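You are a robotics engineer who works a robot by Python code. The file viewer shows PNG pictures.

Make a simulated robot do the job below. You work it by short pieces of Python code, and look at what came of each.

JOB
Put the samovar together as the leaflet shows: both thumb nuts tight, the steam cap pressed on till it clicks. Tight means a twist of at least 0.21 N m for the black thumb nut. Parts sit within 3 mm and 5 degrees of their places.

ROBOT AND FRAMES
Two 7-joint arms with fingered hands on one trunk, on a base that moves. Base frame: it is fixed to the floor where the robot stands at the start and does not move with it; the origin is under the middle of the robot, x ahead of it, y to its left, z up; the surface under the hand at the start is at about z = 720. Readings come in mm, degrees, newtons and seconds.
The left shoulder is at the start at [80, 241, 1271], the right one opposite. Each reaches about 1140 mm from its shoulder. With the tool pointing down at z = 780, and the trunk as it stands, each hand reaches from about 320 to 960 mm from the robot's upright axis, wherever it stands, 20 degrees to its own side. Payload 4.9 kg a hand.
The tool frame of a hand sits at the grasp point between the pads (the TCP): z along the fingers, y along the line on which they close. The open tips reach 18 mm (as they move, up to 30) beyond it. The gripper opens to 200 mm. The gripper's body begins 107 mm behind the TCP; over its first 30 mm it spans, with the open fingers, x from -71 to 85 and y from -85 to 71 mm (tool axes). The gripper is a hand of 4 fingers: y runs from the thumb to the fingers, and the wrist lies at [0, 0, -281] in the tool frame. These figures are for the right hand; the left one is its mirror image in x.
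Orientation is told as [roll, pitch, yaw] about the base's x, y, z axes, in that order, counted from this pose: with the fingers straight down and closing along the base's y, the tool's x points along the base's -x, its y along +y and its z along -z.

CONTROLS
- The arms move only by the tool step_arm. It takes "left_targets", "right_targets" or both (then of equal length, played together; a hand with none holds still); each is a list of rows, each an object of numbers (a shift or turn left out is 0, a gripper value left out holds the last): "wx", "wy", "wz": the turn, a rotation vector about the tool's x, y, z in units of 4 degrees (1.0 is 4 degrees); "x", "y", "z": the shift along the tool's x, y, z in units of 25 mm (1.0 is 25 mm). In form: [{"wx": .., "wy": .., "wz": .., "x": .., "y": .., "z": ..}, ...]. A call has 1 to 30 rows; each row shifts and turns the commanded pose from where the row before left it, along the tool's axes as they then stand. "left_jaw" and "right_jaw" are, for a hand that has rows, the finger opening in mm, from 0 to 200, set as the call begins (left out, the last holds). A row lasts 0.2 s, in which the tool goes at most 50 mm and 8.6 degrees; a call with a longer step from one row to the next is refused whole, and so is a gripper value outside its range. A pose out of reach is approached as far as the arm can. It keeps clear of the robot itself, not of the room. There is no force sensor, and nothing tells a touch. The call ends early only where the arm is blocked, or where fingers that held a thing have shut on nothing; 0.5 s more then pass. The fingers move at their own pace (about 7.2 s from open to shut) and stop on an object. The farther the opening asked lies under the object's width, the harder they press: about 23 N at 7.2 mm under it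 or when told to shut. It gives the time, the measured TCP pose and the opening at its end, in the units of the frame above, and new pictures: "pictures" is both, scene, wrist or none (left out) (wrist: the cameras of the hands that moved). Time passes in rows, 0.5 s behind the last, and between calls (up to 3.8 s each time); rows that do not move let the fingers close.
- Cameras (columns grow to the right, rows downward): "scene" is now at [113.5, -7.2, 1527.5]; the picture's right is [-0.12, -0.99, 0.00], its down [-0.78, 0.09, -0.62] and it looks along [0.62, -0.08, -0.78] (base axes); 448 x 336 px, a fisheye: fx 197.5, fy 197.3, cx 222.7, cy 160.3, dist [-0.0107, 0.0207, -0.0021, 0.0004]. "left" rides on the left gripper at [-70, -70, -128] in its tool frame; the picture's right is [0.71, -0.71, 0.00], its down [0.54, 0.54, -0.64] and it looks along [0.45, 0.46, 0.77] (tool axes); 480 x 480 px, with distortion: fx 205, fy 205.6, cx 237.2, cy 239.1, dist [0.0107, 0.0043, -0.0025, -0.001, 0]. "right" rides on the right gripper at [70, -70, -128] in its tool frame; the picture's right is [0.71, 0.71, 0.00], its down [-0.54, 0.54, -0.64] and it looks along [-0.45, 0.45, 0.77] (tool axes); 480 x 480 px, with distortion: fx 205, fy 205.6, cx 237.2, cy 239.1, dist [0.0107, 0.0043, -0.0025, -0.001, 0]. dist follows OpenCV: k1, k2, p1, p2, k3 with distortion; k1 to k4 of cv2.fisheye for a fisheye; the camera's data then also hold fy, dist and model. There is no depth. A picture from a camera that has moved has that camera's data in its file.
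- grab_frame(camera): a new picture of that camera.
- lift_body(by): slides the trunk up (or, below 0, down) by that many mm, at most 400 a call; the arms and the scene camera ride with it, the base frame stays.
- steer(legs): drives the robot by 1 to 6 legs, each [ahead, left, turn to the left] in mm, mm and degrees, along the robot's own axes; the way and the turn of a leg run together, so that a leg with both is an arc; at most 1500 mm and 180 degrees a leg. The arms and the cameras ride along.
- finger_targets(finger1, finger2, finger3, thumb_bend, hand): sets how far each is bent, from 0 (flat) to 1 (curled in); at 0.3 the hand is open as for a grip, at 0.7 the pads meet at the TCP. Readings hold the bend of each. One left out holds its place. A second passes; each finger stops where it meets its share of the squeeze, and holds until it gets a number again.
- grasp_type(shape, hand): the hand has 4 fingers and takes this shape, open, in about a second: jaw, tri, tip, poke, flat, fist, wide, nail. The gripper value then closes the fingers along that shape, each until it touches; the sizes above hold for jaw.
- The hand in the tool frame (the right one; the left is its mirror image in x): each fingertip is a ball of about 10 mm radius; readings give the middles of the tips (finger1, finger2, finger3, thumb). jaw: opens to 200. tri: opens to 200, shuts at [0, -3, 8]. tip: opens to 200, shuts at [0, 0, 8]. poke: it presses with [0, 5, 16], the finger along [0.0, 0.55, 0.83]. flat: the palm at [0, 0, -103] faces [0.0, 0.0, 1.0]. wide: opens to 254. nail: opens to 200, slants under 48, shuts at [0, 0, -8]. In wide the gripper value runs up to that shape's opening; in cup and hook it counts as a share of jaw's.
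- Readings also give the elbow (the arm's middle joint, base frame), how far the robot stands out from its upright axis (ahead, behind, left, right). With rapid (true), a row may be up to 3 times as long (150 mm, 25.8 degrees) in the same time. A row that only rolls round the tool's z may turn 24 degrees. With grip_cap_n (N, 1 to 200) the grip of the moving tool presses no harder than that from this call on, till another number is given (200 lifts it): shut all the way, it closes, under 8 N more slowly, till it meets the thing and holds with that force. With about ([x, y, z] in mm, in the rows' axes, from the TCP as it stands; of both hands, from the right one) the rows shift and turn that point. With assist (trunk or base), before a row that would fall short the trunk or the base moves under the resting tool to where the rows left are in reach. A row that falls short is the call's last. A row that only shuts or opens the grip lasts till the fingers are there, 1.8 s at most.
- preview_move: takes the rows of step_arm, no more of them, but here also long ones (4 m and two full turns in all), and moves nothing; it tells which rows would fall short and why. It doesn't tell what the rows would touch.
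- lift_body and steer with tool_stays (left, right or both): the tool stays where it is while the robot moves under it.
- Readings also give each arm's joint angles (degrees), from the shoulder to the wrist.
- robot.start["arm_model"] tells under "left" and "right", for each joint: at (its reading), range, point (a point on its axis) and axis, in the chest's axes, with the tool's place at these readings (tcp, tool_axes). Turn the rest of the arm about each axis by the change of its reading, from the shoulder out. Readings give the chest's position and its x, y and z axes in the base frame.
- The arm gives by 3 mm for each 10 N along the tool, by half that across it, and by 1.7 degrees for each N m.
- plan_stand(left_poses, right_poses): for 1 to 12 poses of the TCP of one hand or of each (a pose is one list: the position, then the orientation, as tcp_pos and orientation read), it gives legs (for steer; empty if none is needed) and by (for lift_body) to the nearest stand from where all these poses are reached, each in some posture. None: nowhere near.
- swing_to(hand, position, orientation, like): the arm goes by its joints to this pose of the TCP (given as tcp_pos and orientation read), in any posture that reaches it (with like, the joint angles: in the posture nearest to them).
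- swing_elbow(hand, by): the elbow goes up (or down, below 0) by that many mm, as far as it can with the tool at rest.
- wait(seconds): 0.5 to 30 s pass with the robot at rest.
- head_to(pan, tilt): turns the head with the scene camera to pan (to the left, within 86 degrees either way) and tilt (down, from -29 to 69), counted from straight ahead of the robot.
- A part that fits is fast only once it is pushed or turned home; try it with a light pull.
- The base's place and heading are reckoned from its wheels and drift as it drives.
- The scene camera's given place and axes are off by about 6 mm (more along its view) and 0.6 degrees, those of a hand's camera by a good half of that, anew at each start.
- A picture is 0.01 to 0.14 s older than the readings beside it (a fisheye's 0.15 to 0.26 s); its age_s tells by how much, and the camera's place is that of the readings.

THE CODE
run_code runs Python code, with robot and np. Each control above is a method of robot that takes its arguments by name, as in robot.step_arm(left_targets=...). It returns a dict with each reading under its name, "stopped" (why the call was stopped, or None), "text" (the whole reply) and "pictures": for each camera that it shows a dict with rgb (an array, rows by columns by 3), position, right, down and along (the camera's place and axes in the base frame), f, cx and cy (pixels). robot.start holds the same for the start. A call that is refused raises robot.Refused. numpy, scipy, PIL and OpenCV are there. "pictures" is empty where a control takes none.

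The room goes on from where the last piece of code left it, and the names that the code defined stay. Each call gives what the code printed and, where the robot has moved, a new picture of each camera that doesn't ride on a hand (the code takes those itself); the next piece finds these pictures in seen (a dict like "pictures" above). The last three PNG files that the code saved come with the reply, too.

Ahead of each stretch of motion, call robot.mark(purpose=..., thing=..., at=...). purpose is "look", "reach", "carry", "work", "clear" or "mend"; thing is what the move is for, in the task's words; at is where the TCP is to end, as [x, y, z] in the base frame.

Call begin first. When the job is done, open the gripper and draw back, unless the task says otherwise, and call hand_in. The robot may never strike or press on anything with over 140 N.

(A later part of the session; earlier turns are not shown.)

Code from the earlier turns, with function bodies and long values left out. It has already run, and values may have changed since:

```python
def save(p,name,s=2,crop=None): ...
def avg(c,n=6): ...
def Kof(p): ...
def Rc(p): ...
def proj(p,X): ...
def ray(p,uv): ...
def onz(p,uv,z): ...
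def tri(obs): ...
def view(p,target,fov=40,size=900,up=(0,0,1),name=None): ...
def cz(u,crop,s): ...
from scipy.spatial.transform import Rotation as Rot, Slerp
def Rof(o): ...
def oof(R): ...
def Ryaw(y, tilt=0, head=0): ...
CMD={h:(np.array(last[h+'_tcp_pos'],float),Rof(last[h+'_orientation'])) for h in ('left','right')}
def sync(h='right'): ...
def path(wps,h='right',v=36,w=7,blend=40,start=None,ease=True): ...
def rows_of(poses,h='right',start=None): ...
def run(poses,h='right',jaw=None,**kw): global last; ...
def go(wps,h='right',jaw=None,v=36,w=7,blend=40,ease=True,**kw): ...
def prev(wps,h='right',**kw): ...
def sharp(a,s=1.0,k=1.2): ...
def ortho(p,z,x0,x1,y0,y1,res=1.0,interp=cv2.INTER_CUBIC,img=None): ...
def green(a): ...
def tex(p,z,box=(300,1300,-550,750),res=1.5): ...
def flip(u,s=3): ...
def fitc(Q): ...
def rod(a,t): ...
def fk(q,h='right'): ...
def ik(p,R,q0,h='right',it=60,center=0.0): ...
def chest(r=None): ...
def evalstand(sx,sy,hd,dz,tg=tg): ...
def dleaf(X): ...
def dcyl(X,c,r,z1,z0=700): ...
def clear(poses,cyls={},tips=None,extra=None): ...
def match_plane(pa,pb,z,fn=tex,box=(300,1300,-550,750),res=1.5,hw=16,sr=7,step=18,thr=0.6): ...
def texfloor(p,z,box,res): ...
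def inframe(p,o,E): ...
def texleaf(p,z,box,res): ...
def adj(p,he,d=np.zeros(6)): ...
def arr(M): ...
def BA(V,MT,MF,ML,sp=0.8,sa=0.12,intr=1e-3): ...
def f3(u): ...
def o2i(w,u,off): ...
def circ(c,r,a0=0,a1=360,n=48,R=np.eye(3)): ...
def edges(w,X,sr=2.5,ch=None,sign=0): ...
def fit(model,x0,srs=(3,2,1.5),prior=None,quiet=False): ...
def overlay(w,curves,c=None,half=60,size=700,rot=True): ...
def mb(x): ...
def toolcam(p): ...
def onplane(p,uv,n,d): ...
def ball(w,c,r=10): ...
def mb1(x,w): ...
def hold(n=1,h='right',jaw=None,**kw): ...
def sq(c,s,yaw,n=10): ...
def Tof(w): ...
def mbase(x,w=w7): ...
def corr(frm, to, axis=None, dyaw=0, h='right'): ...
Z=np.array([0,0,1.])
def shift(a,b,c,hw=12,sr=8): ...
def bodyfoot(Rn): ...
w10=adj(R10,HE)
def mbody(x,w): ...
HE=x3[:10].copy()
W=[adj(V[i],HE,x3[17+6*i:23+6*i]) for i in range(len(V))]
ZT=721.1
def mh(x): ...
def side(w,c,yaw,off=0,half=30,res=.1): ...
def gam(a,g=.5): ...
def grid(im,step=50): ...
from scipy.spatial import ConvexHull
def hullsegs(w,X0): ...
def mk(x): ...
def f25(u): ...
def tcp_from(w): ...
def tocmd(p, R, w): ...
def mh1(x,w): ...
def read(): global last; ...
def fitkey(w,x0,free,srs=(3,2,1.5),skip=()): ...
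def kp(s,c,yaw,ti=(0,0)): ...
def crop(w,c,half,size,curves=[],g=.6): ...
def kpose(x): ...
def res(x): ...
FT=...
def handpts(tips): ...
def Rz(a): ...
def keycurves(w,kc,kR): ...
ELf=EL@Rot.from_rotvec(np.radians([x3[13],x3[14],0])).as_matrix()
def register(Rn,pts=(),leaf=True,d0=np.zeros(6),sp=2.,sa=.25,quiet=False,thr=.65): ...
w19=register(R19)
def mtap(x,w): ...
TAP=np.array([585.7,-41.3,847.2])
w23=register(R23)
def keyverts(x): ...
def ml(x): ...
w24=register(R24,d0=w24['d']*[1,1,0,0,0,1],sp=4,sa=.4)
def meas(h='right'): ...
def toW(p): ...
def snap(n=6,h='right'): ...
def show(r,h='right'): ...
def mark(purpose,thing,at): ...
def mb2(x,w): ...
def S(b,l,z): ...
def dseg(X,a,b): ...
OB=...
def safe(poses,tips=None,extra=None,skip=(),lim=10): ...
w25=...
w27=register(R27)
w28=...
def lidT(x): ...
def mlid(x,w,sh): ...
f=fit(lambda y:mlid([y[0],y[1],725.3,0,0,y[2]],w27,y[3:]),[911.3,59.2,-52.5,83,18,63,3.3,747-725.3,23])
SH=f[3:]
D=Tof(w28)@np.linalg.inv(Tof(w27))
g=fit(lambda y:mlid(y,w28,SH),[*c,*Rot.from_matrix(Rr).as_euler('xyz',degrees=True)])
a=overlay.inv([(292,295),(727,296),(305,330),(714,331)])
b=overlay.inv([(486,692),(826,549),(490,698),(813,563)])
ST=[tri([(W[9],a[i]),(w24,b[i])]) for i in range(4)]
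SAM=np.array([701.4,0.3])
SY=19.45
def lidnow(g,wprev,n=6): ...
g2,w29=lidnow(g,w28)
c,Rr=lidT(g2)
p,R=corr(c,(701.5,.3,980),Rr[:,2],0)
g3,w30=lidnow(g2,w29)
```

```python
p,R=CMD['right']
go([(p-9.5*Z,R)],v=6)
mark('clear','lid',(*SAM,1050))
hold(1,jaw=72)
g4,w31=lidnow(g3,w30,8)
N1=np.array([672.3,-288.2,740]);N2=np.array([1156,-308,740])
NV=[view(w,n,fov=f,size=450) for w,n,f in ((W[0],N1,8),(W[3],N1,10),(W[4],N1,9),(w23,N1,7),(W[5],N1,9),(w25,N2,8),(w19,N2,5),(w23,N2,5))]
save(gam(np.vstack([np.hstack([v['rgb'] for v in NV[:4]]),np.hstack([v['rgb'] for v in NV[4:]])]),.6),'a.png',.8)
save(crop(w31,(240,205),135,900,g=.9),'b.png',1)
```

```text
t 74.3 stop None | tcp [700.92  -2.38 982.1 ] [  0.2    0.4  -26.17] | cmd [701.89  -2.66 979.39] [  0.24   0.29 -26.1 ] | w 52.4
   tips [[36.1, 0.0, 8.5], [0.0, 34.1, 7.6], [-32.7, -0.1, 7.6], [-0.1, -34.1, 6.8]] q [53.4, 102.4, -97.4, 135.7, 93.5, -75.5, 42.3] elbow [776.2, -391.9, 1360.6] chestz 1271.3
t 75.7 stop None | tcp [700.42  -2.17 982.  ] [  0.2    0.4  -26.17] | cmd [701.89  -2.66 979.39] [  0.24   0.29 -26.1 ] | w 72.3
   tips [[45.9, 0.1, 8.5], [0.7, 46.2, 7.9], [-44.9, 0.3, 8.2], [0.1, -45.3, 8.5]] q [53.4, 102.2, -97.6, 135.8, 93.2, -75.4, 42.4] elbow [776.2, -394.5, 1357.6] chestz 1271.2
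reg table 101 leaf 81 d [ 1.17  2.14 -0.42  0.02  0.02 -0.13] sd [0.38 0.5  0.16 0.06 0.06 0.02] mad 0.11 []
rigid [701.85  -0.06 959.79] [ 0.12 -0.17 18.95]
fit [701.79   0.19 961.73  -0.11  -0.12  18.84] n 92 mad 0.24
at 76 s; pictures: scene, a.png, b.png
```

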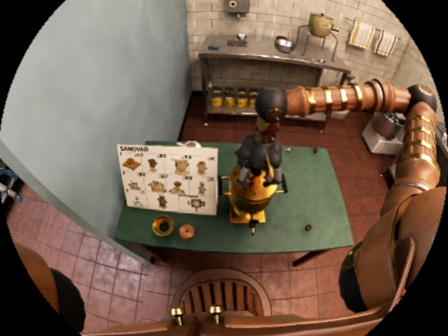

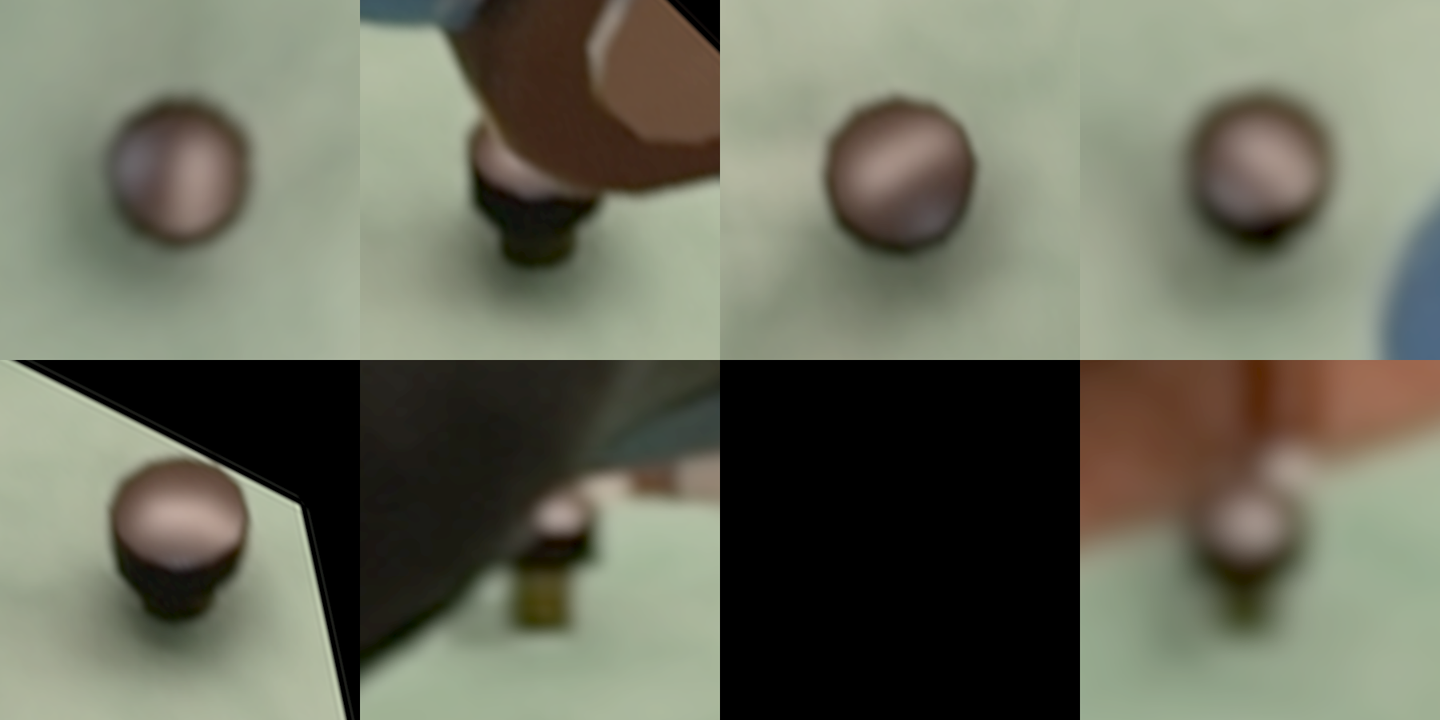

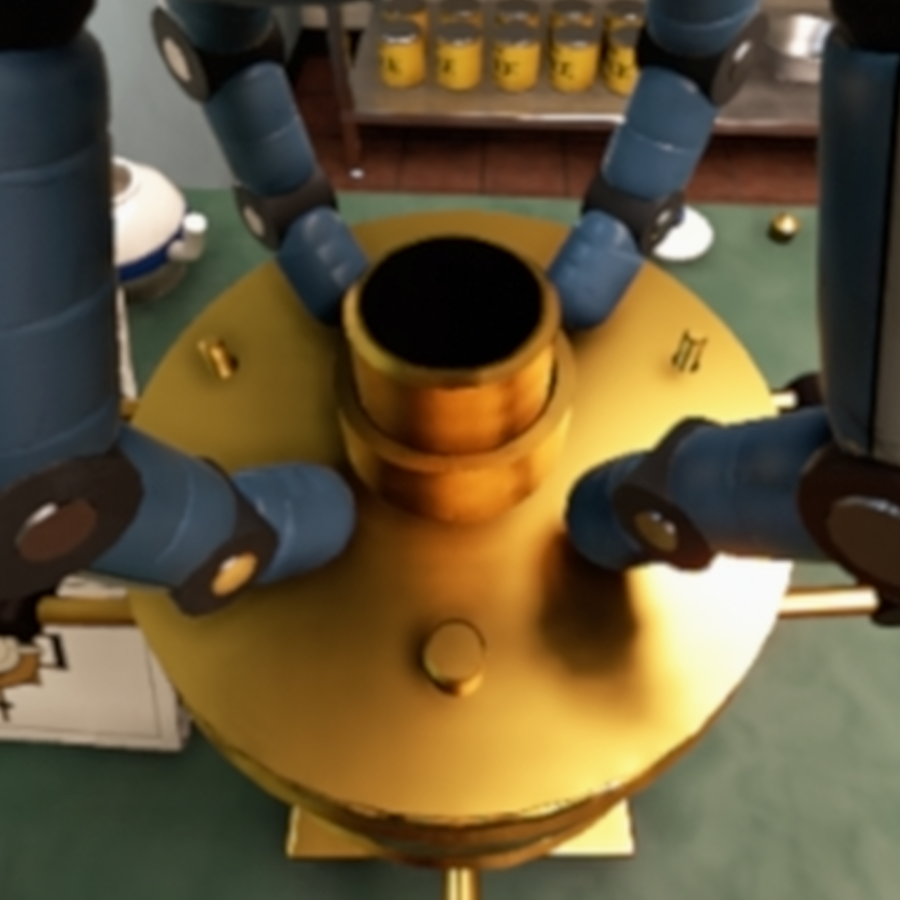

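```python
OB['collar']=lambda X:dcyl(X,SAM,28.5,984)
p,R=CMD['right'];Rn=Ryaw(-10)
pa=path([(p+[0,0,72],R),((695,-130,1045),Ryaw(-20))],v=30,blend=22)
tipT=[[146,0,-25],[0,110,8],[-146,0,-25],[0,-110,8]]
pb=path([((672,-288,990),Rn),((672.3,-288.2,795),Rn)],start=pa[-1],v=26,blend=60)
ok=safe(pa,lim=0)&safe([pa[-1]]+pb,tips=tipT)
prev([pa[-1],((672,-288,990),Rn),((672.3,-288.2,755),Rn)])
if ok:
    run(pa)
    mark('reach','thumb nut',(672.3,-288.2,754))
    last=robot.grasp_type(shape='tip',hand='right');show(last)
    run(pb,jaw=46)
    R32=snap(8);w32=register(R32,leaf=False)
    save(np.hstack([crop(w32,(240,200),200,700,g=.8),crop(w32,proj(w32,N1)[0],35,700,g=.6)]),'a.png',1)
```

```text
9 rows; hand {'body': (10, 0), 'tube': (10, 0), 'handles': (44, 0), 'collar': (5, 0)} arm {} jmargin 3 q [ 76. 105. -87. 144. 102. -80.  23.]
17 rows; hand {'body': (42, 4), 'foot': (78, 16), 'tube': (23, 0), 'handles': (34, 10), 'table': (55, 16), 'collar': (42, 1)} arm {} jmargin 0 q [  98.   86. -124.  141.   60.  -72.   -6.]
17 right hand would fall short: row 7, 8, 9, 10 (row 7: joint 4 at its end (1 is at the shoulder); short by 22.0 mm and 1.0 degrees; another posture of the arm reaches the last pose; with assist the robot looks for a place from which the rows are in reach)
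right fingertips at the last pose, as now bent (base frame): [[628.0, -271.0, 748.0], [680.0, -233.0, 748.0], [717.0, -286.0, 748.0], [666.0, -323.0, 748.0]]
t 78.0 stop None | tcp [ 693.24 -128.   1047.5 ] [  0.2    0.   -20.27] | cmd [ 695. -130. 1045.] [  0.   0. -20.] | w 73.0
   tips [[45.9, 0.1, 8.5], [0.7, 46.2, 7.9], [-46.3, -0.3, 7.4], [0.1, -45.3, 8.5]] q [76.1, 105.0, -86.0, 144.4, 101.8, -79.9, 23.3] elbow [676.5, -531.9, 1388.9] chestz 1271.9
t 78.9 stop None | tcp [ 693.14 -128.1  1047.6 ] [  0.1    0.   -20.37] | cmd [ 695. -130. 1045.] [  0.   0. -20.] | w 187.5
   tips [[135.7, 0.0, -4.7], [-0.6, 108.6, 8.0], [-135.0, 0.2, -5.4], [-0.3, -108.3, 8.6]] q [76.0, 105.1, -86.0, 144.4, 101.9, -79.9, 23.4] elbow [675.7, -531.9, 1389.8] chestz 1271.9
t 80.4 stop None | tcp [ 689.42 -180.66 1029.1 ] [  0.    -0.1  -16.67] | cmd [ 672.3 -288.2  795. ] [  0.   0. -10.] | w 123.8
   tips [[146.4, 0.7, -12.2], [0.3, 64.3, 8.3], [-146.1, -0.4, -13.1], [0.5, -75.7, 8.3]] q [84.9, 103.0, -88.0, 147.1, 98.7, -80.2, 13.4] elbow [630.2, -580.7, 1372.0] chestz 1272.1
reg table 254 leaf 0 d [ 0.83  1.1  -0.02 -0.04 -0.09  0.03] sd [0.61 0.63 0.37 0.07 0.08 0.03] mad 0.12 []
at 81 s; pictures: scene, a.png
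```

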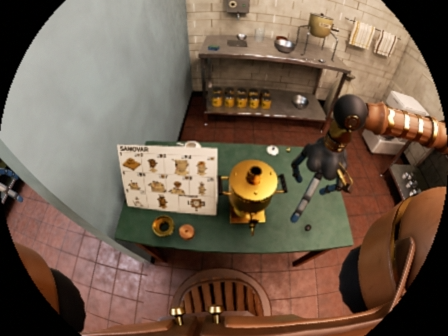

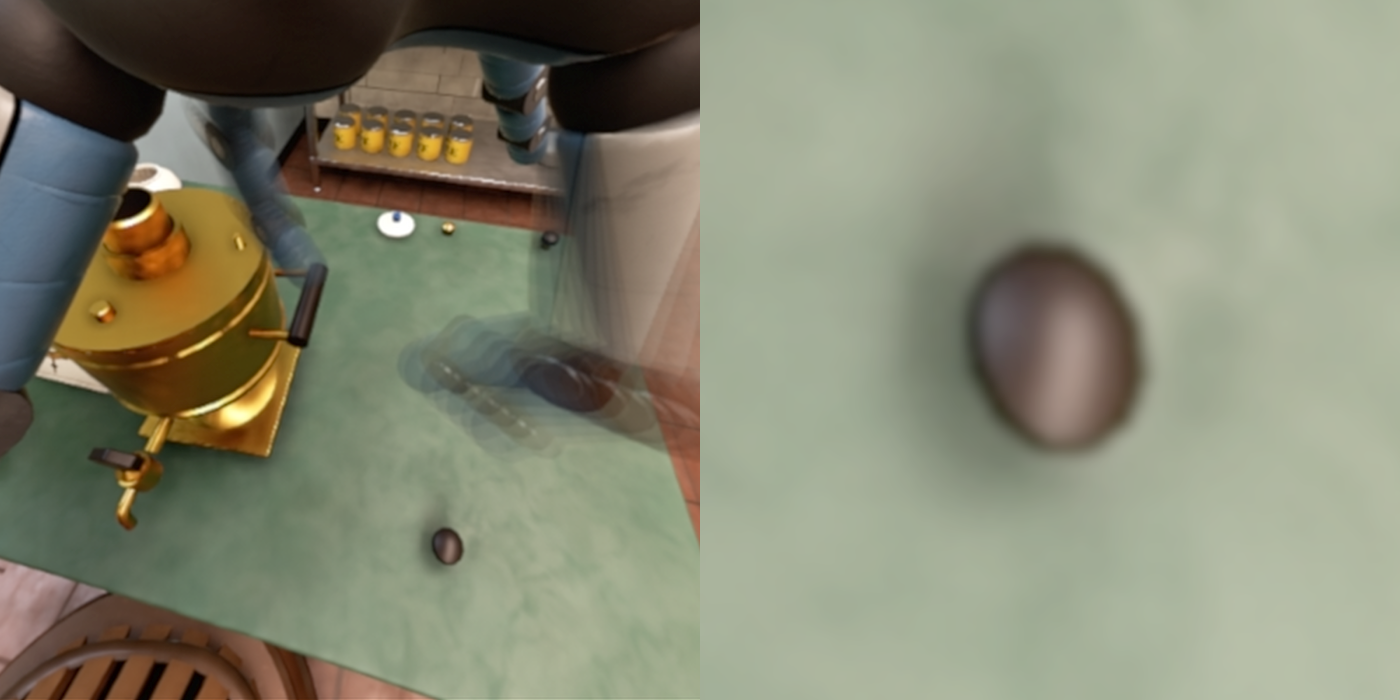

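```python
print([l for l in last['text'].splitlines() if ': [' not in l])
FT[-1]=[147,103,-72,126,-41]
def reach_ok(ps):
    if len(ps)>30: ps=[ps[int(i)] for i in np.linspace(0,len(ps)-1,30)]
    t=robot.preview_move(right_targets=rows_of(ps))['text'].splitlines()[0]
    if 'every row' not in t: print(t)
    return 'every row' in t
_run=run
def run(poses,h='right',jaw=None,**kw):
    if not reach_ok(poses): raise Exception('not in reach')
    r=_run(poses,h,jaw,**kw)
    ex=[l for l in r['text'].splitlines() if 'short' in l or 'block' in l or 'nothing' in l]
    if ex or np.linalg.norm(meas(h)[0]-CMD[h][0])>25: raise Exception(str(ex))
    return r
sync();CMD['right']=(CMD['right'][0]+[1.3,-2,-1],CMD['right'][1])
tipT=[[146,0,-12.5],[0,33,8],[-146,0,-12.5],[0,-33,8]]
pb=path([((735,-255,950),Ryaw(-13)),((672.3,-288.2,790),Rn)],v=28,blend=60)
if safe(pb,tips=tipT)&reach_ok(pb):
    run(pb)
    R32=snap(8);w32=register(R32,leaf=False)
    save(np.hstack([crop(w32,(240,200),200,700,g=.8),crop(w32,proj(w32,N1)[0],35,700,g=.6)]),'a.png',1)
```

```text
['time_s: 80.4', 'left_gripper_width: 199.7', 'left_shape: jaw', 'right_gripper_width: 123.8', 'right_shape: tip', 'right hand out of reach, approached as far as the arm can: row 4 (row 4: joint 4 at its end (1 is at the shoulder); short by 25.0 mm and 2.0 degrees)']
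12 rows; hand {'body': (79, 0), 'handles': (55, 7), 'table': (50, 11)} arm {} jmargin 1 q [  98.   87. -125.  141.   60.  -71.   -6.]
t 84.5 stop None | tcp [ 667.76 -287.91  791.5 ] [-0.1   0.4  -9.77] | cmd [ 672.3 -288.2  790. ] [  0.   0. -10.] | w 46.6
   tips [[146.4, 0.7, -12.2], [0.5, 31.2, 8.5], [-144.2, -0.6, -12.2], [-0.2, -33.5, 7.8]] q [98.4, 87.2, -124.8, 141.5, 60.3, -71.7, -6.1] elbow [536.7, -641.1, 1222.9] chestz 1268.1
reg table 51 leaf 0 d [ 0.52  2.61  1.17 -0.13  0.06 -0.04] sd [0.41 0.48 0.53 0.1  0.12 0.05] mad 0.13 []
at 84 s; pictures: scene, a.png
```

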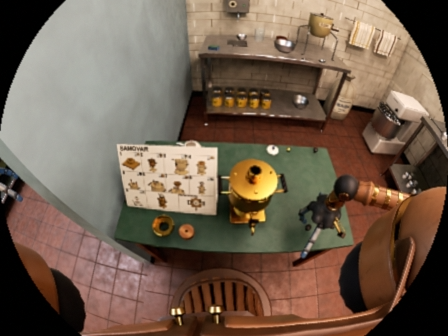

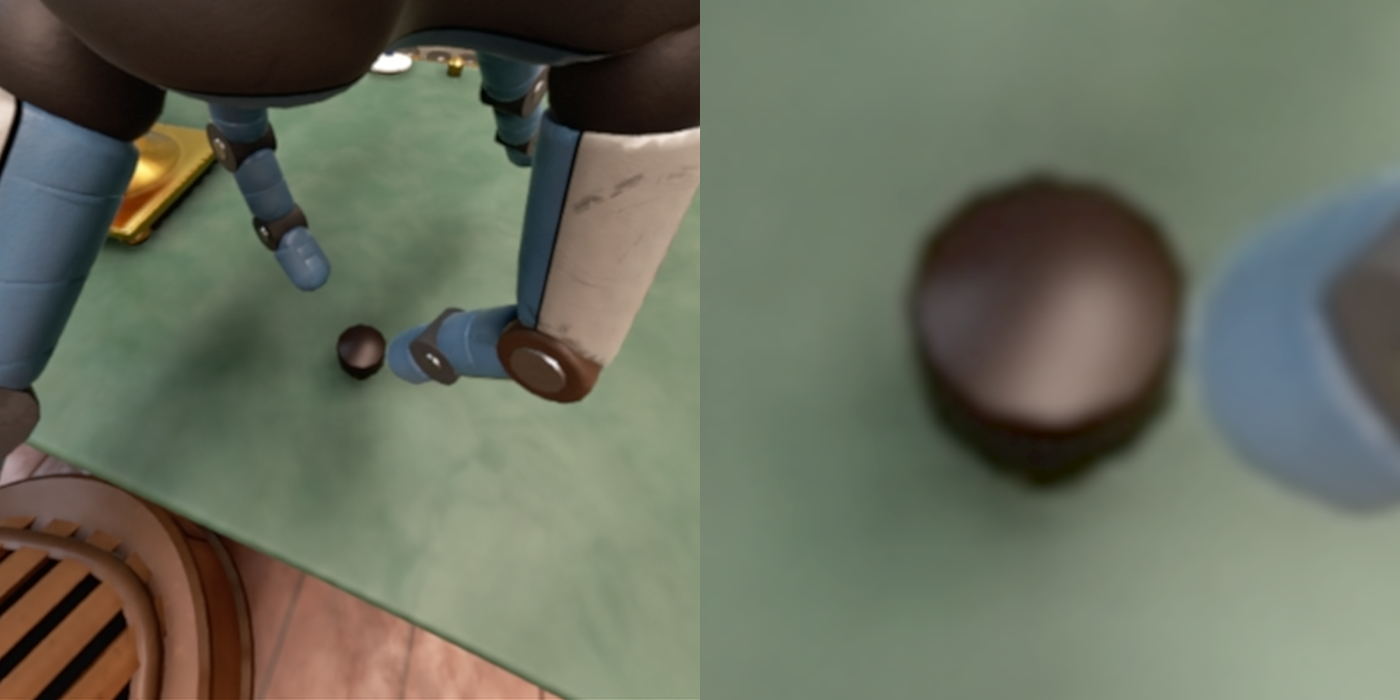

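```python
def sil(w,c,rings,R=np.eye(3),n=36,a0=0,a1=360):
    # outline of the convex hull of rings; angle 0 = up along the thing's axis, ccw in the picture
    X=np.concatenate([circ(np.array(c)+R@[0,0,z],max(r,1e-3),n=61,R=R)[:-1] for r,z in rings])
    m=np.array(c)+R@[0,0,np.mean([z for r,z in rings])];d=m-w['position'];L=np.linalg.norm(d);d/=L
    up=R[:,2]-d*(d@R[:,2]);up/=np.linalg.norm(up);lf=np.cross(up,d)
    Y=X-w['position'];Y=np.c_[Y@up,Y@lf]/(Y@d)[:,None]*L;eq=ConvexHull(Y).equations
    a=np.radians(np.linspace(a0,a1,n));u=np.c_[np.cos(a),np.sin(a)];den=u@eq[:,:2].T
    t=np.where(den>1e-9,-eq[:,2]/np.maximum(den,1e-9),1e9).min(1)
    return m+(u[:,:1]*up+u[:,1:]*lf)*t[:,None]
def knob(s): return [(s[0],s[1]),(s[2],s[3]),(s[0]*.55,s[4]-1.2),(0,s[4])]
def mn(x):
    c=(x[0],x[1],ZT);k=knob(x[2:7])
    return [(w,sil(w,c,k,a0=a,a1=b),(0,1,0),1) for w,a,b in ((W[0],0,360),(W[4],0,360),(w23,-150,150),(w32,-155,155),(W[5],-140,140),(W[3],65,140),(W[3],215,245))]+[(w,sil(w,c,[(x[7],x[8]),(x[7],12)],n=12,a0=125,a1=235),(0,1,0),1) for w in (W[3],W[5])]
xn=fit(mn,[672.3,-288.2,13.5,29,12.5,18,34,7,1.5])
print(tcp_from(w32)[0],oof(tcp_from(w32)[1]))
save(np.hstack([crop(w,proj(w,N1)[0],h,360,[m[1] for m in mn(xn) if m[0] is w],g=.55) for w,h in((W[3],22),(W[4],22),(W[5],22),(w32,25))]),'a.png',1)
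```

```text
fit [ 672.52 -287.68   13.39   28.67   13.29   17.89   37.61    8.02    2.32] n 254 mad 0.12
[ 668.73 -285.64  792.77] [-0.24  0.5  -9.94]
at 84 s; pictures: a.png
```

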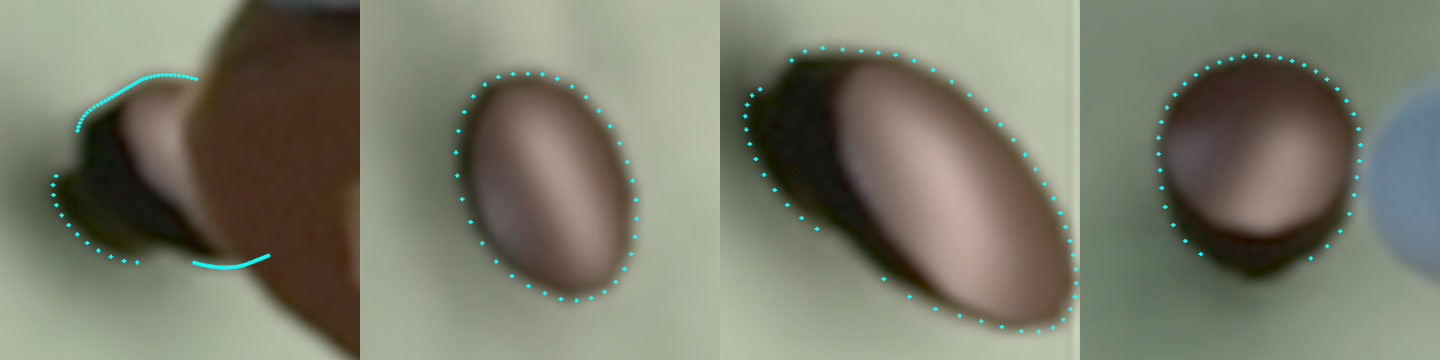

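```python
NK=knob([13.39,28.67,13.29,17.9,36]);NS=[(7.9,1.),(7.9,12)]
p,R=tocmd((672.5,-287.7,752.8),Rn,w32)
go([(p+12*Z,R),(p,R)],jaw=40,v=14,blend=8)
R33=snap(4);w33=register(R33,leaf=False)
def mn1(c,w,R=np.eye(3),rng=((-80,15),(60,150))): return [(w,sil(w,c,NK,R,20,a,b),None) for a,b in rng]
f=fit(lambda y:mn1((*y,ZT),w33),xn[:2]);q,Q=tcp_from(w33);print(q,oof(Q))
if np.linalg.norm(f-q[:2])<1.8:
    hold(1,jaw=0,grip_cap_n=12)
R34=snap(8);w34=register(R34,leaf=False);f=fit(lambda y:mn1((*y,ZT),w34),xn[:2]);q,Q=tcp_from(w34);print(q,oof(Q))
save(np.hstack([crop(w,(238,222),50,600,[m[1] for m in mn1((*f,ZT),w)],g=.55) for w in (w33,w34)]),'a.png',1)
```

```text
t 85.8 stop None | tcp [ 670.33 -290.54  751.  ] [ 0.    0.1  -9.87] | cmd [ 676.07 -290.26  750.03] [  0.24  -0.5  -10.06] | w 39.4
   tips [[146.4, 0.7, -12.2], [-0.4, 29.6, 8.2], [-144.5, 0.4, -13.5], [0.3, -30.3, 7.7]] q [98.2, 83.9, -129.0, 137.8, 55.3, -69.9, -6.9] elbow [537.4, -636.1, 1195.5] chestz 1268.1
reg table 15 leaf 0 d [ 0.36  2.51  1.67 -0.16  0.11  0.02] sd [0.47 0.63 0.79 0.16 0.18 0.09] mad 0.24 []
fit [ 672.84 -287.  ] n 38 mad 0.13
[ 671.35 -288.41  751.99] [-0.18  0.13 -9.9 ]
reg table 15 leaf 0 d [ 0.43  2.47  1.69 -0.15  0.13  0.02] sd [0.44 0.63 0.82 0.17 0.17 0.08] mad 0.18 []
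fit [ 672.87 -287.05] n 38 mad 0.13
[ 671.37 -288.43  751.99] [-0.17  0.16 -9.9 ]
at 86 s; pictures: scene, a.png
```

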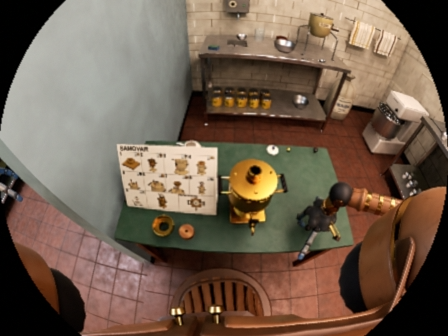

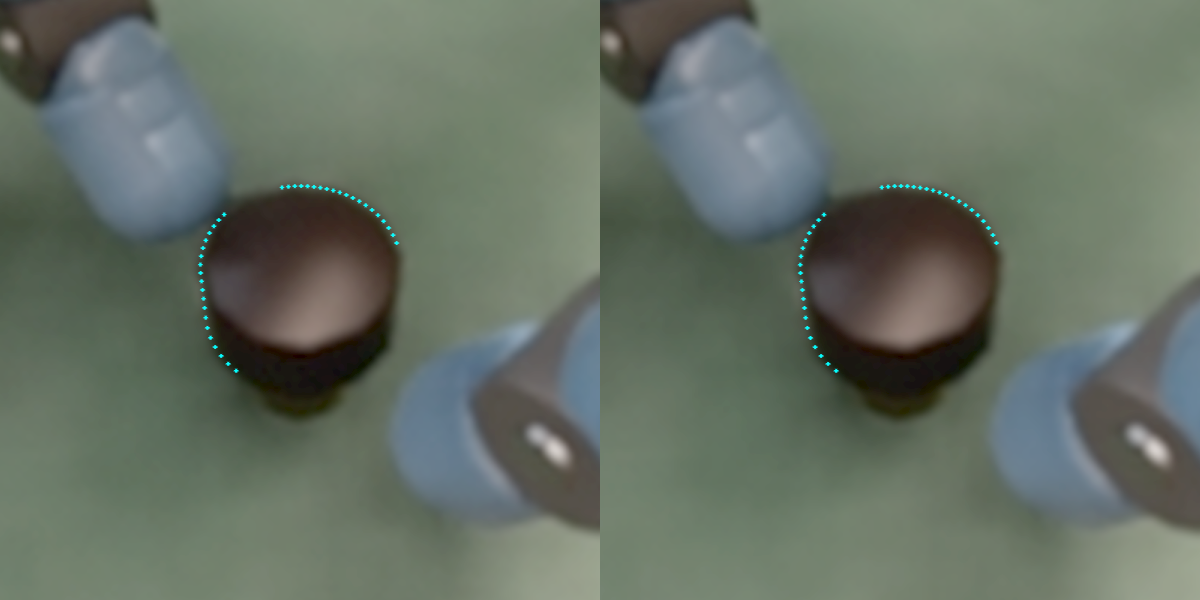

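```python
CMD['right']=(CMD['right'][0]+[-4,0,1],CMD['right'][1])
p,R=CMD['right'];p=p+[1.4,1.2,.5]
run([(p,R),(p,R),(p,R)],jaw=0,grip_cap_n=12)
avg('right',3)
R34=snap(8);w34=register(R34,leaf=False);f=fit(lambda y:mn1((*y,ZT),w34),xn[:2]);q,Q=tcp_from(w34);print(q,oof(Q),R34['sd'])
save(np.hstack([crop(w,(238,222),50,600,[m[1] for m in mn1((*f,ZT),w)],g=.55) for w in (w33,w34)]),'a.png',1)
```

```text
t 87.6 stop None | tcp [ 672.26 -288.56  750.  ] [ 0.    0.   -9.87] | cmd [ 673.47 -289.06  751.53] [  0.24  -0.5  -10.06] | w 22.4
   tips [[125.5, -0.1, 0.5], [0.1, 20.3, 8.3], [-125.2, 0.6, 1.0], [-0.4, -20.9, 7.8]] q [97.9, 83.7, -128.9, 137.7, 55.2, -70.1, -6.7] elbow [538.3, -636.5, 1191.9] chestz 1268.1
reg table 20 leaf 0 d [ 1.26  2.96  1.94 -0.24  0.1  -0.08] sd [0.44 0.58 0.77 0.15 0.17 0.08] mad 0.18 []
fit [ 672.04 -285.73] n 39 mad 0.13
[ 671.98 -286.61  752.01] [-0.25  0.11 -9.9 ] 4.02040482090285
at 88 s; pictures: scene, a.png
```

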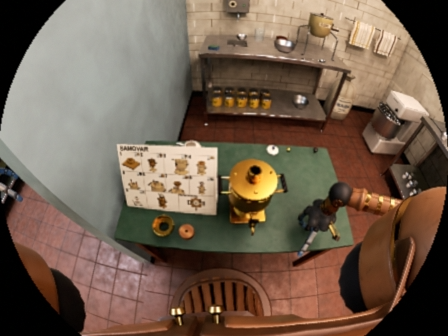

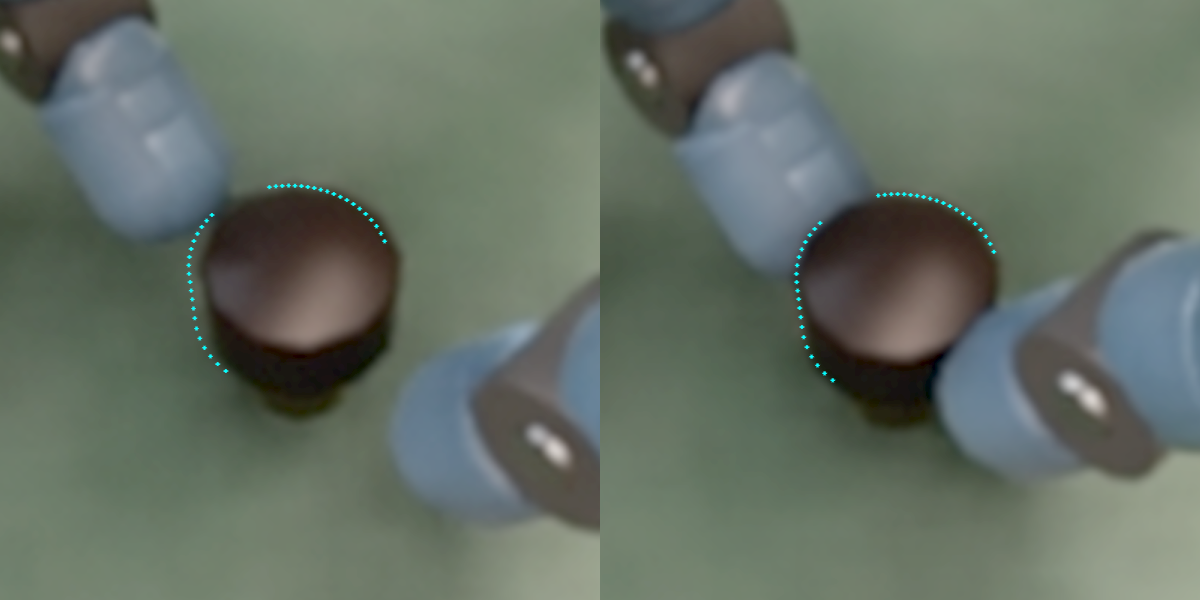

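```python
r=robot.grab_frame(camera='right');print([l for l in r['text'].splitlines() if 'right_f' in l or 'right_b' in l or 'time' in l])
save(np.hstack([r['pictures']['right']['rgb'][::-1,::-1],R34['rgb'][::-1,::-1]]),'a.png',1.5)
```

```text
[]
at 88 s; pictures: a.png
```

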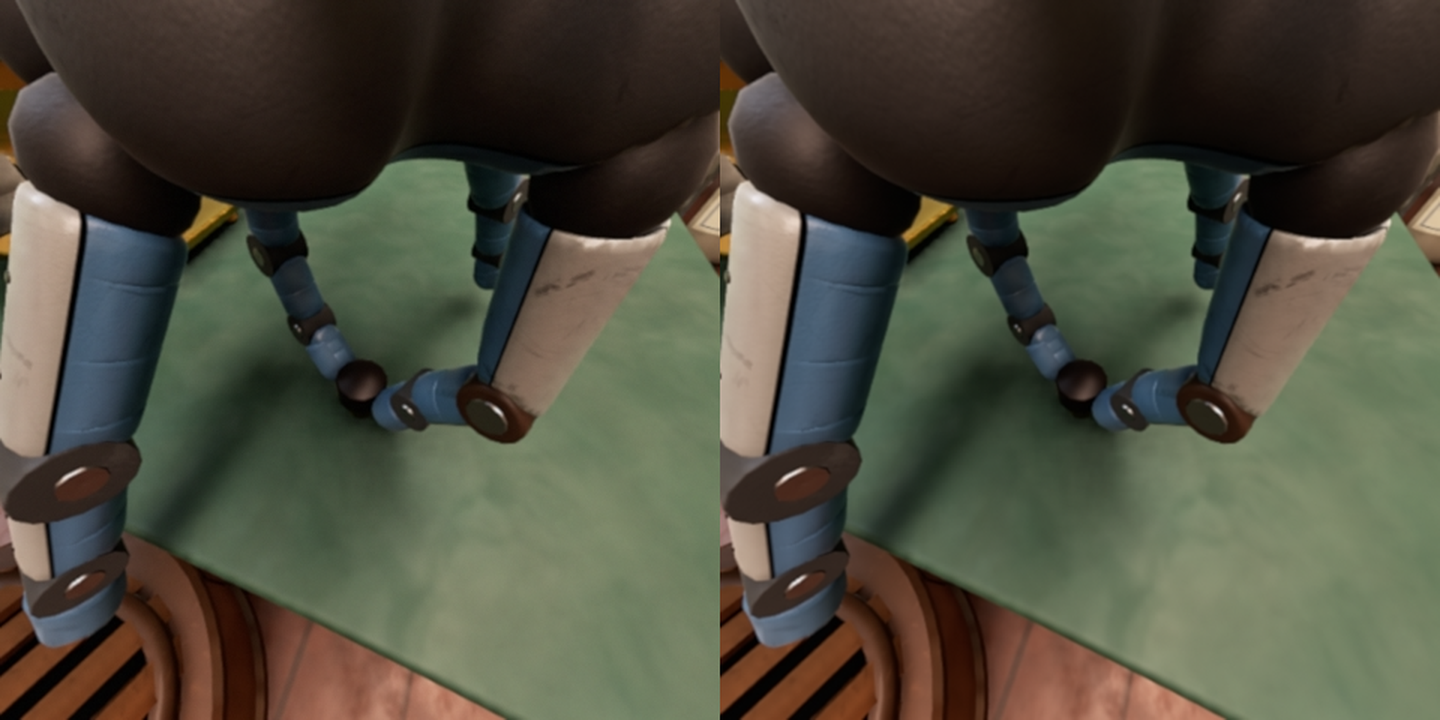

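```python
STUD={1:S(17.6,62.9,972.5),-1:S(17.6,-62.9,972.5)};ZL=961.8;print(STUD)
mark('carry','thumb nut',STUD[-1]+[0,0,28])
p,R=CMD['right']
go([(p+30*Z,R)],jaw=15,v=12)
R35=snap(8);w35=adj(R35,HE);print(R35['sd'])
save(np.hstack([crop(w,(238,222),50,600,g=.55) for w in (w34,w35)]),'a.png',1)
```

```text
{1: array([697.05,  65.47, 972.5 ]), -1: array([738.94, -53.15, 972.5 ])}
t 89.1 stop None | tcp [ 672.36 -288.16  779.9 ] [ 0.    0.   -9.87] | cmd [ 673.47 -289.06  781.53] [  0.24  -0.5  -10.06] | w 22.4
   tips [[115.5, -0.2, 5.6], [0.1, 20.3, 8.3], [-115.4, 0.4, 6.8], [-0.4, -20.9, 7.8]] q [98.3, 86.2, -125.8, 140.3, 58.7, -71.1, -6.5] elbow [534.2, -643.3, 1213.9] chestz 1268.0
2.858899065889264
at 89 s; pictures: scene, a.png
```

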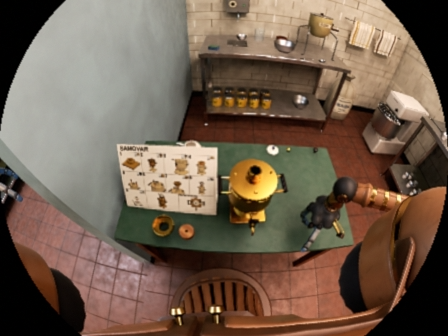

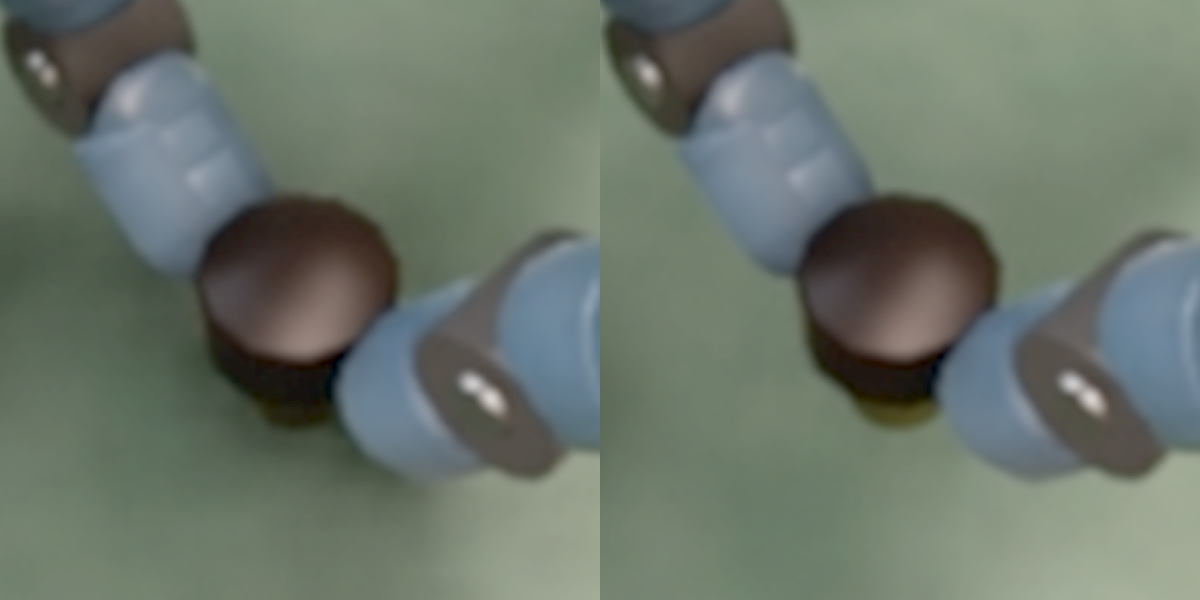

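```python
cn=tri([(W[1],cz((632,746),(0,0),2.5)),(W[6],f25((677,158)))]);cb_=tri([(W[1],cz((665,380),(0,0),2.5)),(W[6],f25((553,548)))]);print(cn,cb_)
LO=cb_[0];LB=cn[0]-cb_[0]
def dleaf(X):
    a=ELf[:,1]*435;d=X-LO;s=np.clip(d@a/(a@a),0,1);t=np.clip(d@LB/(LB@LB),0,1)
    return np.linalg.norm(d-s[:,None]*a-t[:,None]*LB,axis=1)-2
OB['leaf']=dleaf;OB['tube']=lambda X:dcyl(X,SAM,22.3,1008);OB['body']=lambda X:dcyl(X,SAM,85,962,850)
def room(stud,yaws,z,tips,keys=('leaf','tube','collar')):
    H=handpts(tips)
    for k in keys: print(k,[int((OB[k](H[:,:3]@Ryaw(y).T+[*stud[:2],z])-H[:,3]).min()) for y in yaws])
ys=list(range(-21,-152,-10));print(ys)
room(STUD[1],ys,993,[[110,0,8],[0,20.6,8],[-110,0,8],[0,-20.6,8]]);room(STUD[1],ys,993,[[125,0,0],[0,27,8],[-125,0,0],[0,-27,8]])
mark('carry','thumb nut',STUD[1]+[0,0,28])
Rs=Ryaw(-33)
ps=path([((690,-285,860),Rn),((745,-250,960),Ryaw(-14)),((775,-130,1056),Ryaw(-22)),((*STUD[1][:2],1056),Rs),((*STUD[1][:2],1014),Rs)],v=32,blend=45)
if safe(ps,extra=[(0,0,24,8)],lim=8)&reach_ok(ps):
    run(ps)
    R36=snap(10);w36=register(R36);q,Q=tcp_from(w36);print(q,oof(Q))
    save(np.hstack([crop(w36,(240,200),200,700,g=.8),crop(w36,(238,212),40,700,[circ(STUD[1],2.7,n=10)],g=.7)]),'a.png',1)
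```

```text
(array([770.51, 155.98, 988.68]), [array([0.2, 0.1]), array([-0.1, -0.1])]) (array([625.15, 115.98, 728.05]), [array([-0.1, -0. ]), array([0.1, 0.1])])
[-21, -31, -41, -51, -61, -71, -81, -91, -101, -111, -121, -131, -141, -151]
leaf [65, 62, 61, 63, 66, 72, 58, 41, 26, 11, 0, -5, 12, 31]
tube [-1, 5, 12, 19, 20, 12, 7, 7, 12, 19, 19, 12, 5, -1]
collar [6, 9, 13, 17, 19, 11, 6, 6, 11, 19, 17, 13, 9, 6]
leaf [60, 57, 57, 58, 62, 68, 60, 42, 24, 8, -5, -1, 14, 34]
tube [-4, 3, 11, 19, 26, 22, 19, 19, 22, 26, 20, 12, 3, -3]
collar [2, 6, 11, 15, 20, 25, 22, 22, 25, 20, 16, 11, 6, 2]
21 rows; hand {'leaf': (72, 20), 'body': (20, 20), 'tube': (14, 20), 'handles': (57, 20), 'table': (40, 0), 'collar': (20, 20)} arm {} jmargin 4 q [ 43. 106. -95. 129.  99. -76.  52.]
t 94.3 stop None | tcp [ 696.93   66.47 1012.3 ] [ -0.3    0.3  -33.17] | cmd [ 697.05   65.47 1014.  ] [  0.   0. -33.] | w 22.4
   tips [[115.6, 0.0, 5.8], [0.1, 20.3, 8.3], [-115.4, 0.4, 6.8], [-0.4, -20.9, 7.8]] q [43.7, 105.0, -94.9, 129.5, 99.0, -76.6, 52.3] elbow [792.9, -321.2, 1382.3] chestz 1270.0
reg table 22 leaf 79 d [ 0.92  1.38 -0.71  0.11 -0.1  -0.06] sd [0.73 0.76 0.27 0.09 0.11 0.03] mad 0.06 []
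[ 698.2    67.89 1012.67] [ -0.19   0.32 -33.13]
at 94 s; pictures: scene, a.png
```

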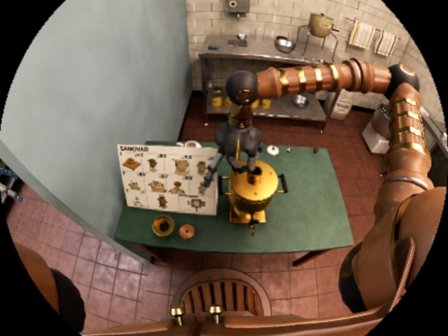

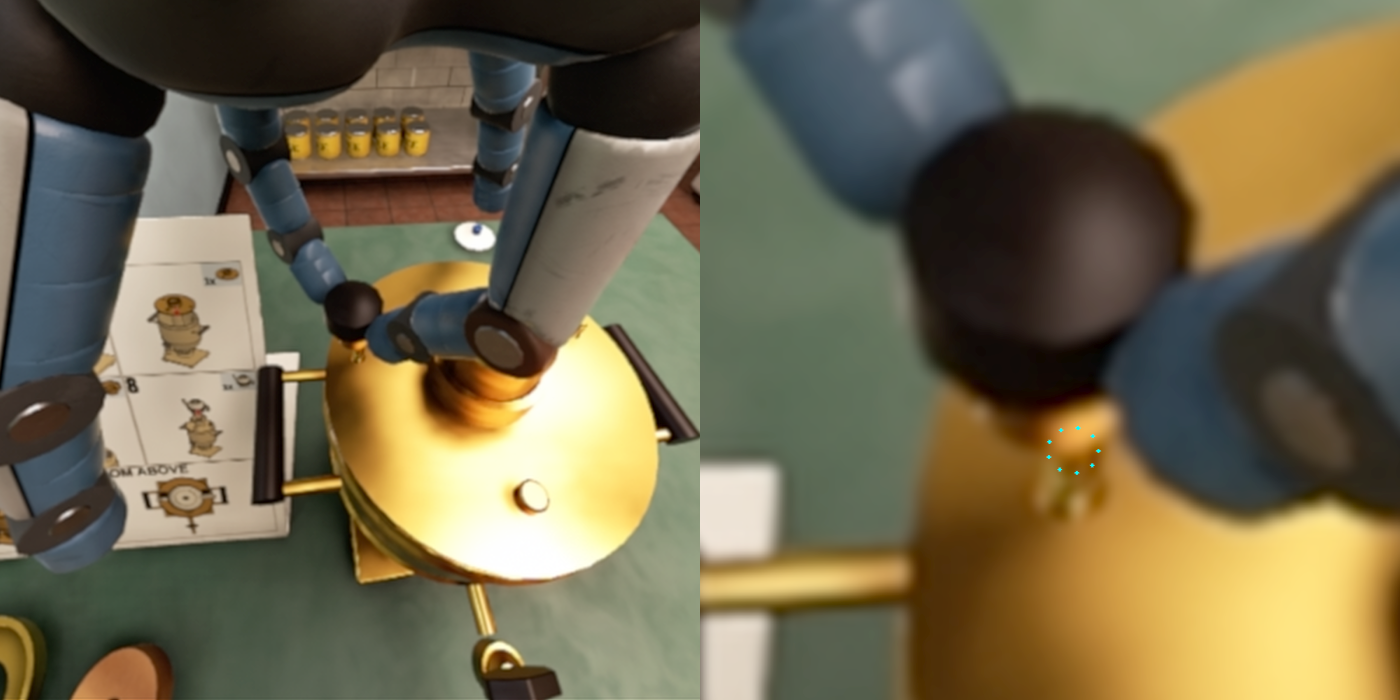

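```python
def carry(wa,wb,c,R=np.eye(3)):
    D=Tof(wb)@np.linalg.inv(Tof(wa));return (D@[*c,1])[:3],D[:3,:3]@R
c,Rr=carry(w34,w36,(672.04,-285.73,ZT));print('rigid',c,Rr[:,2])
f=fit(lambda y:mn1((*y,c[2]),w36,Rr),c[:2]);c[:2]=f
crop(w36,(238,212),40,700);hole=onz(w36,overlay.inv((370,494)),ZL);print('hole',hole)
fl=fit(lambda y:[(w36,circ((*y,ZL-.3),83.1,a,b,14),(1,-1,0),-1) for a,b in((25,65),(95,115),(-95,-45))],SAM)
```

```text
rigid [698.53  68.76 981.76] [ 0. -0.  1.]
fit [698.79  68.7 ] n 40 mad 0.13
hole [697.47  65.74 961.8 ]
fit [701.42   1.17] n 19 mad 0.27
at 94 s; pictures: none, as the robot has not moved
```

```python
STUD[1]=np.array([697.2,65.7,972.5])
p,R=corr(c,STUD[1]+[0,0,3],Rr[:,2],3)
go([(p,R)],v=5,w=2)
def nutnow(c,Rr,wp,n=6):
    Rn_=snap(n);w=register(Rn_,quiet=True);c,Rr=carry(wp,w,c,Rr);q,Q=tcp_from(w)
    f=fit(lambda y:mn1((*y,c[2]),w,Rr),c[:2],quiet=True);print('true tcp',q,oof(Q),'nut rigid',c,'seen',f);return c,Rr,w
c,Rr,w37=nutnow(c,Rr,w36)
p,R=corr(c,STUD[1]+[0,0,1.5])
if np.linalg.norm(c[:2]-STUD[1][:2])<1.5:
    run([(p,R),(p-2.5*Z,R),(p-5*Z,R)])
    c,Rr,w38=nutnow(c,Rr,w37)
    save(np.hstack([crop(w,(238,212),40,700,g=.7) for w in (w37,w38)]),'a.png',1)
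```

```text
t 95.2 stop None | tcp [ 695.59   62.89 1007.1 ] [ -0.1   -0.2  -29.97] | cmd [ 695.55   62.48 1007.74] [ -0.06  -0.21 -30.  ] | w 22.4
   tips [[115.6, 0.0, 5.8], [0.1, 20.3, 8.3], [-115.4, 0.4, 6.8], [-0.4, -20.9, 7.8]] q [43.7, 105.2, -95.9, 130.2, 98.0, -75.9, 49.9] elbow [794.7, -322.3, 1386.4] chestz 1270.1
true tcp [ 696.34   64.41 1006.77] [ -0.01  -0.1  -30.02] nut rigid [697.13  65.22 975.87] seen [697.11  65.23]
t 96.3 stop None | tcp [696.68  62.37 999.1 ] [ -0.1   -0.2  -30.07] | cmd [ 695.62   62.96 1000.87] [ -0.06  -0.21 -30.  ] | w 22.4
   tips [[115.6, 0.0, 5.8], [-1.2, 20.3, 8.7], [-115.4, 0.4, 6.8], [-0.4, -20.9, 7.8]] q [43.4, 104.6, -96.7, 130.2, 97.0, -75.6, 50.2] elbow [794.2, -317.8, 1379.0] chestz 1270.1
true tcp [696.99  65.33 999.4 ] [ -0.1   -0.1  -30.07] nut rigid [697.75  66.1  968.5 ] seen [697.83  66.03]
at 96 s; pictures: scene, a.png
```

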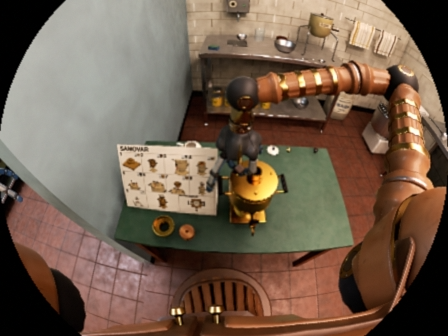

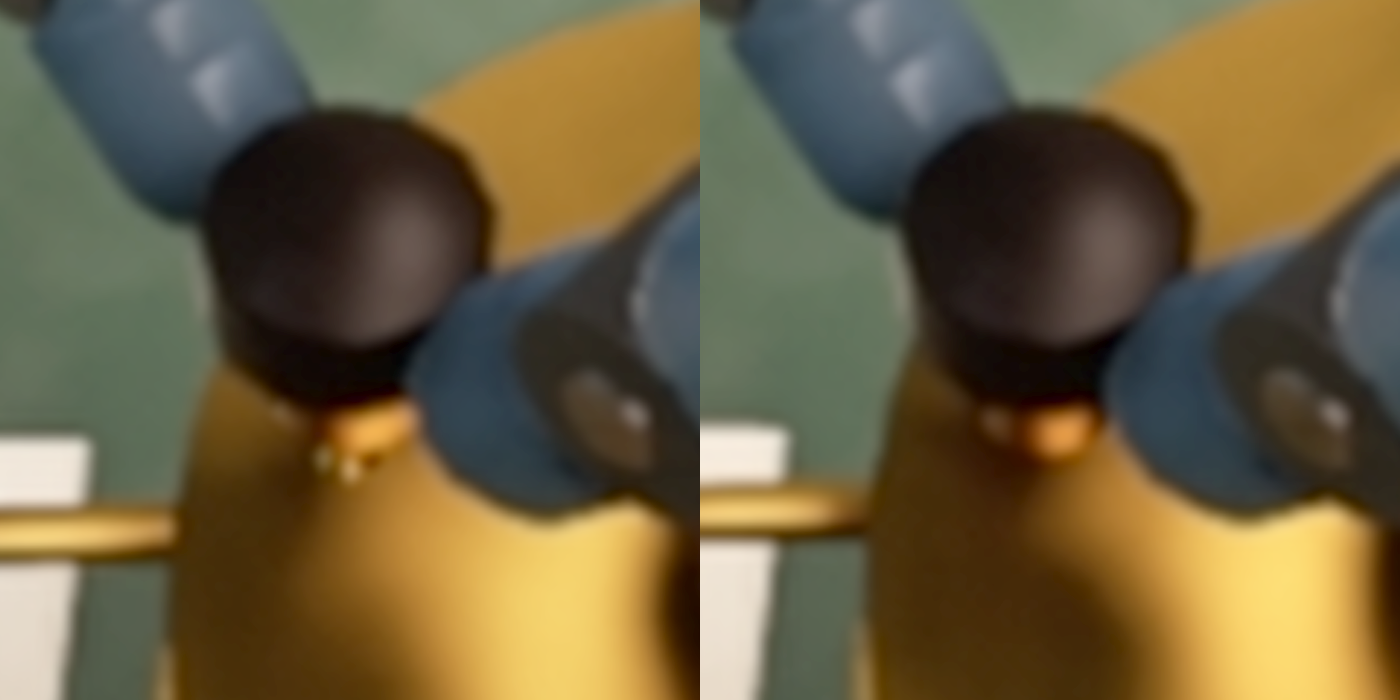

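```python
p,R=CMD['right']
run([(p+[-.3,-.2,-3],R),(p+[-.3,-.2,-6.5],R)])
c,Rr,w39=nutnow(c,Rr,w38)
save(np.hstack([crop(w,(238,212),40,700,g=.7) for w in (w38,w39)]),'a.png',1)
```

```text
t 96.9 stop None | tcp [694.89  63.4  993.8 ] [ -0.    -0.2  -30.07] | cmd [695.32  62.76 994.37] [ -0.06  -0.21 -30.  ] | w 22.2
   tips [[115.6, 0.0, 5.8], [-1.1, 21.3, 8.5], [-115.4, 0.4, 6.8], [-0.4, -20.9, 7.8]] q [43.3, 104.2, -97.3, 130.3, 96.3, -75.5, 50.5] elbow [796.2, -317.2, 1378.2] chestz 1270.1
true tcp [696.38  65.16 993.95] [ -0.02  -0.1  -30.07] nut rigid [697.16  65.97 963.05] seen [697.81  65.89]
at 97 s; pictures: scene, a.png
```

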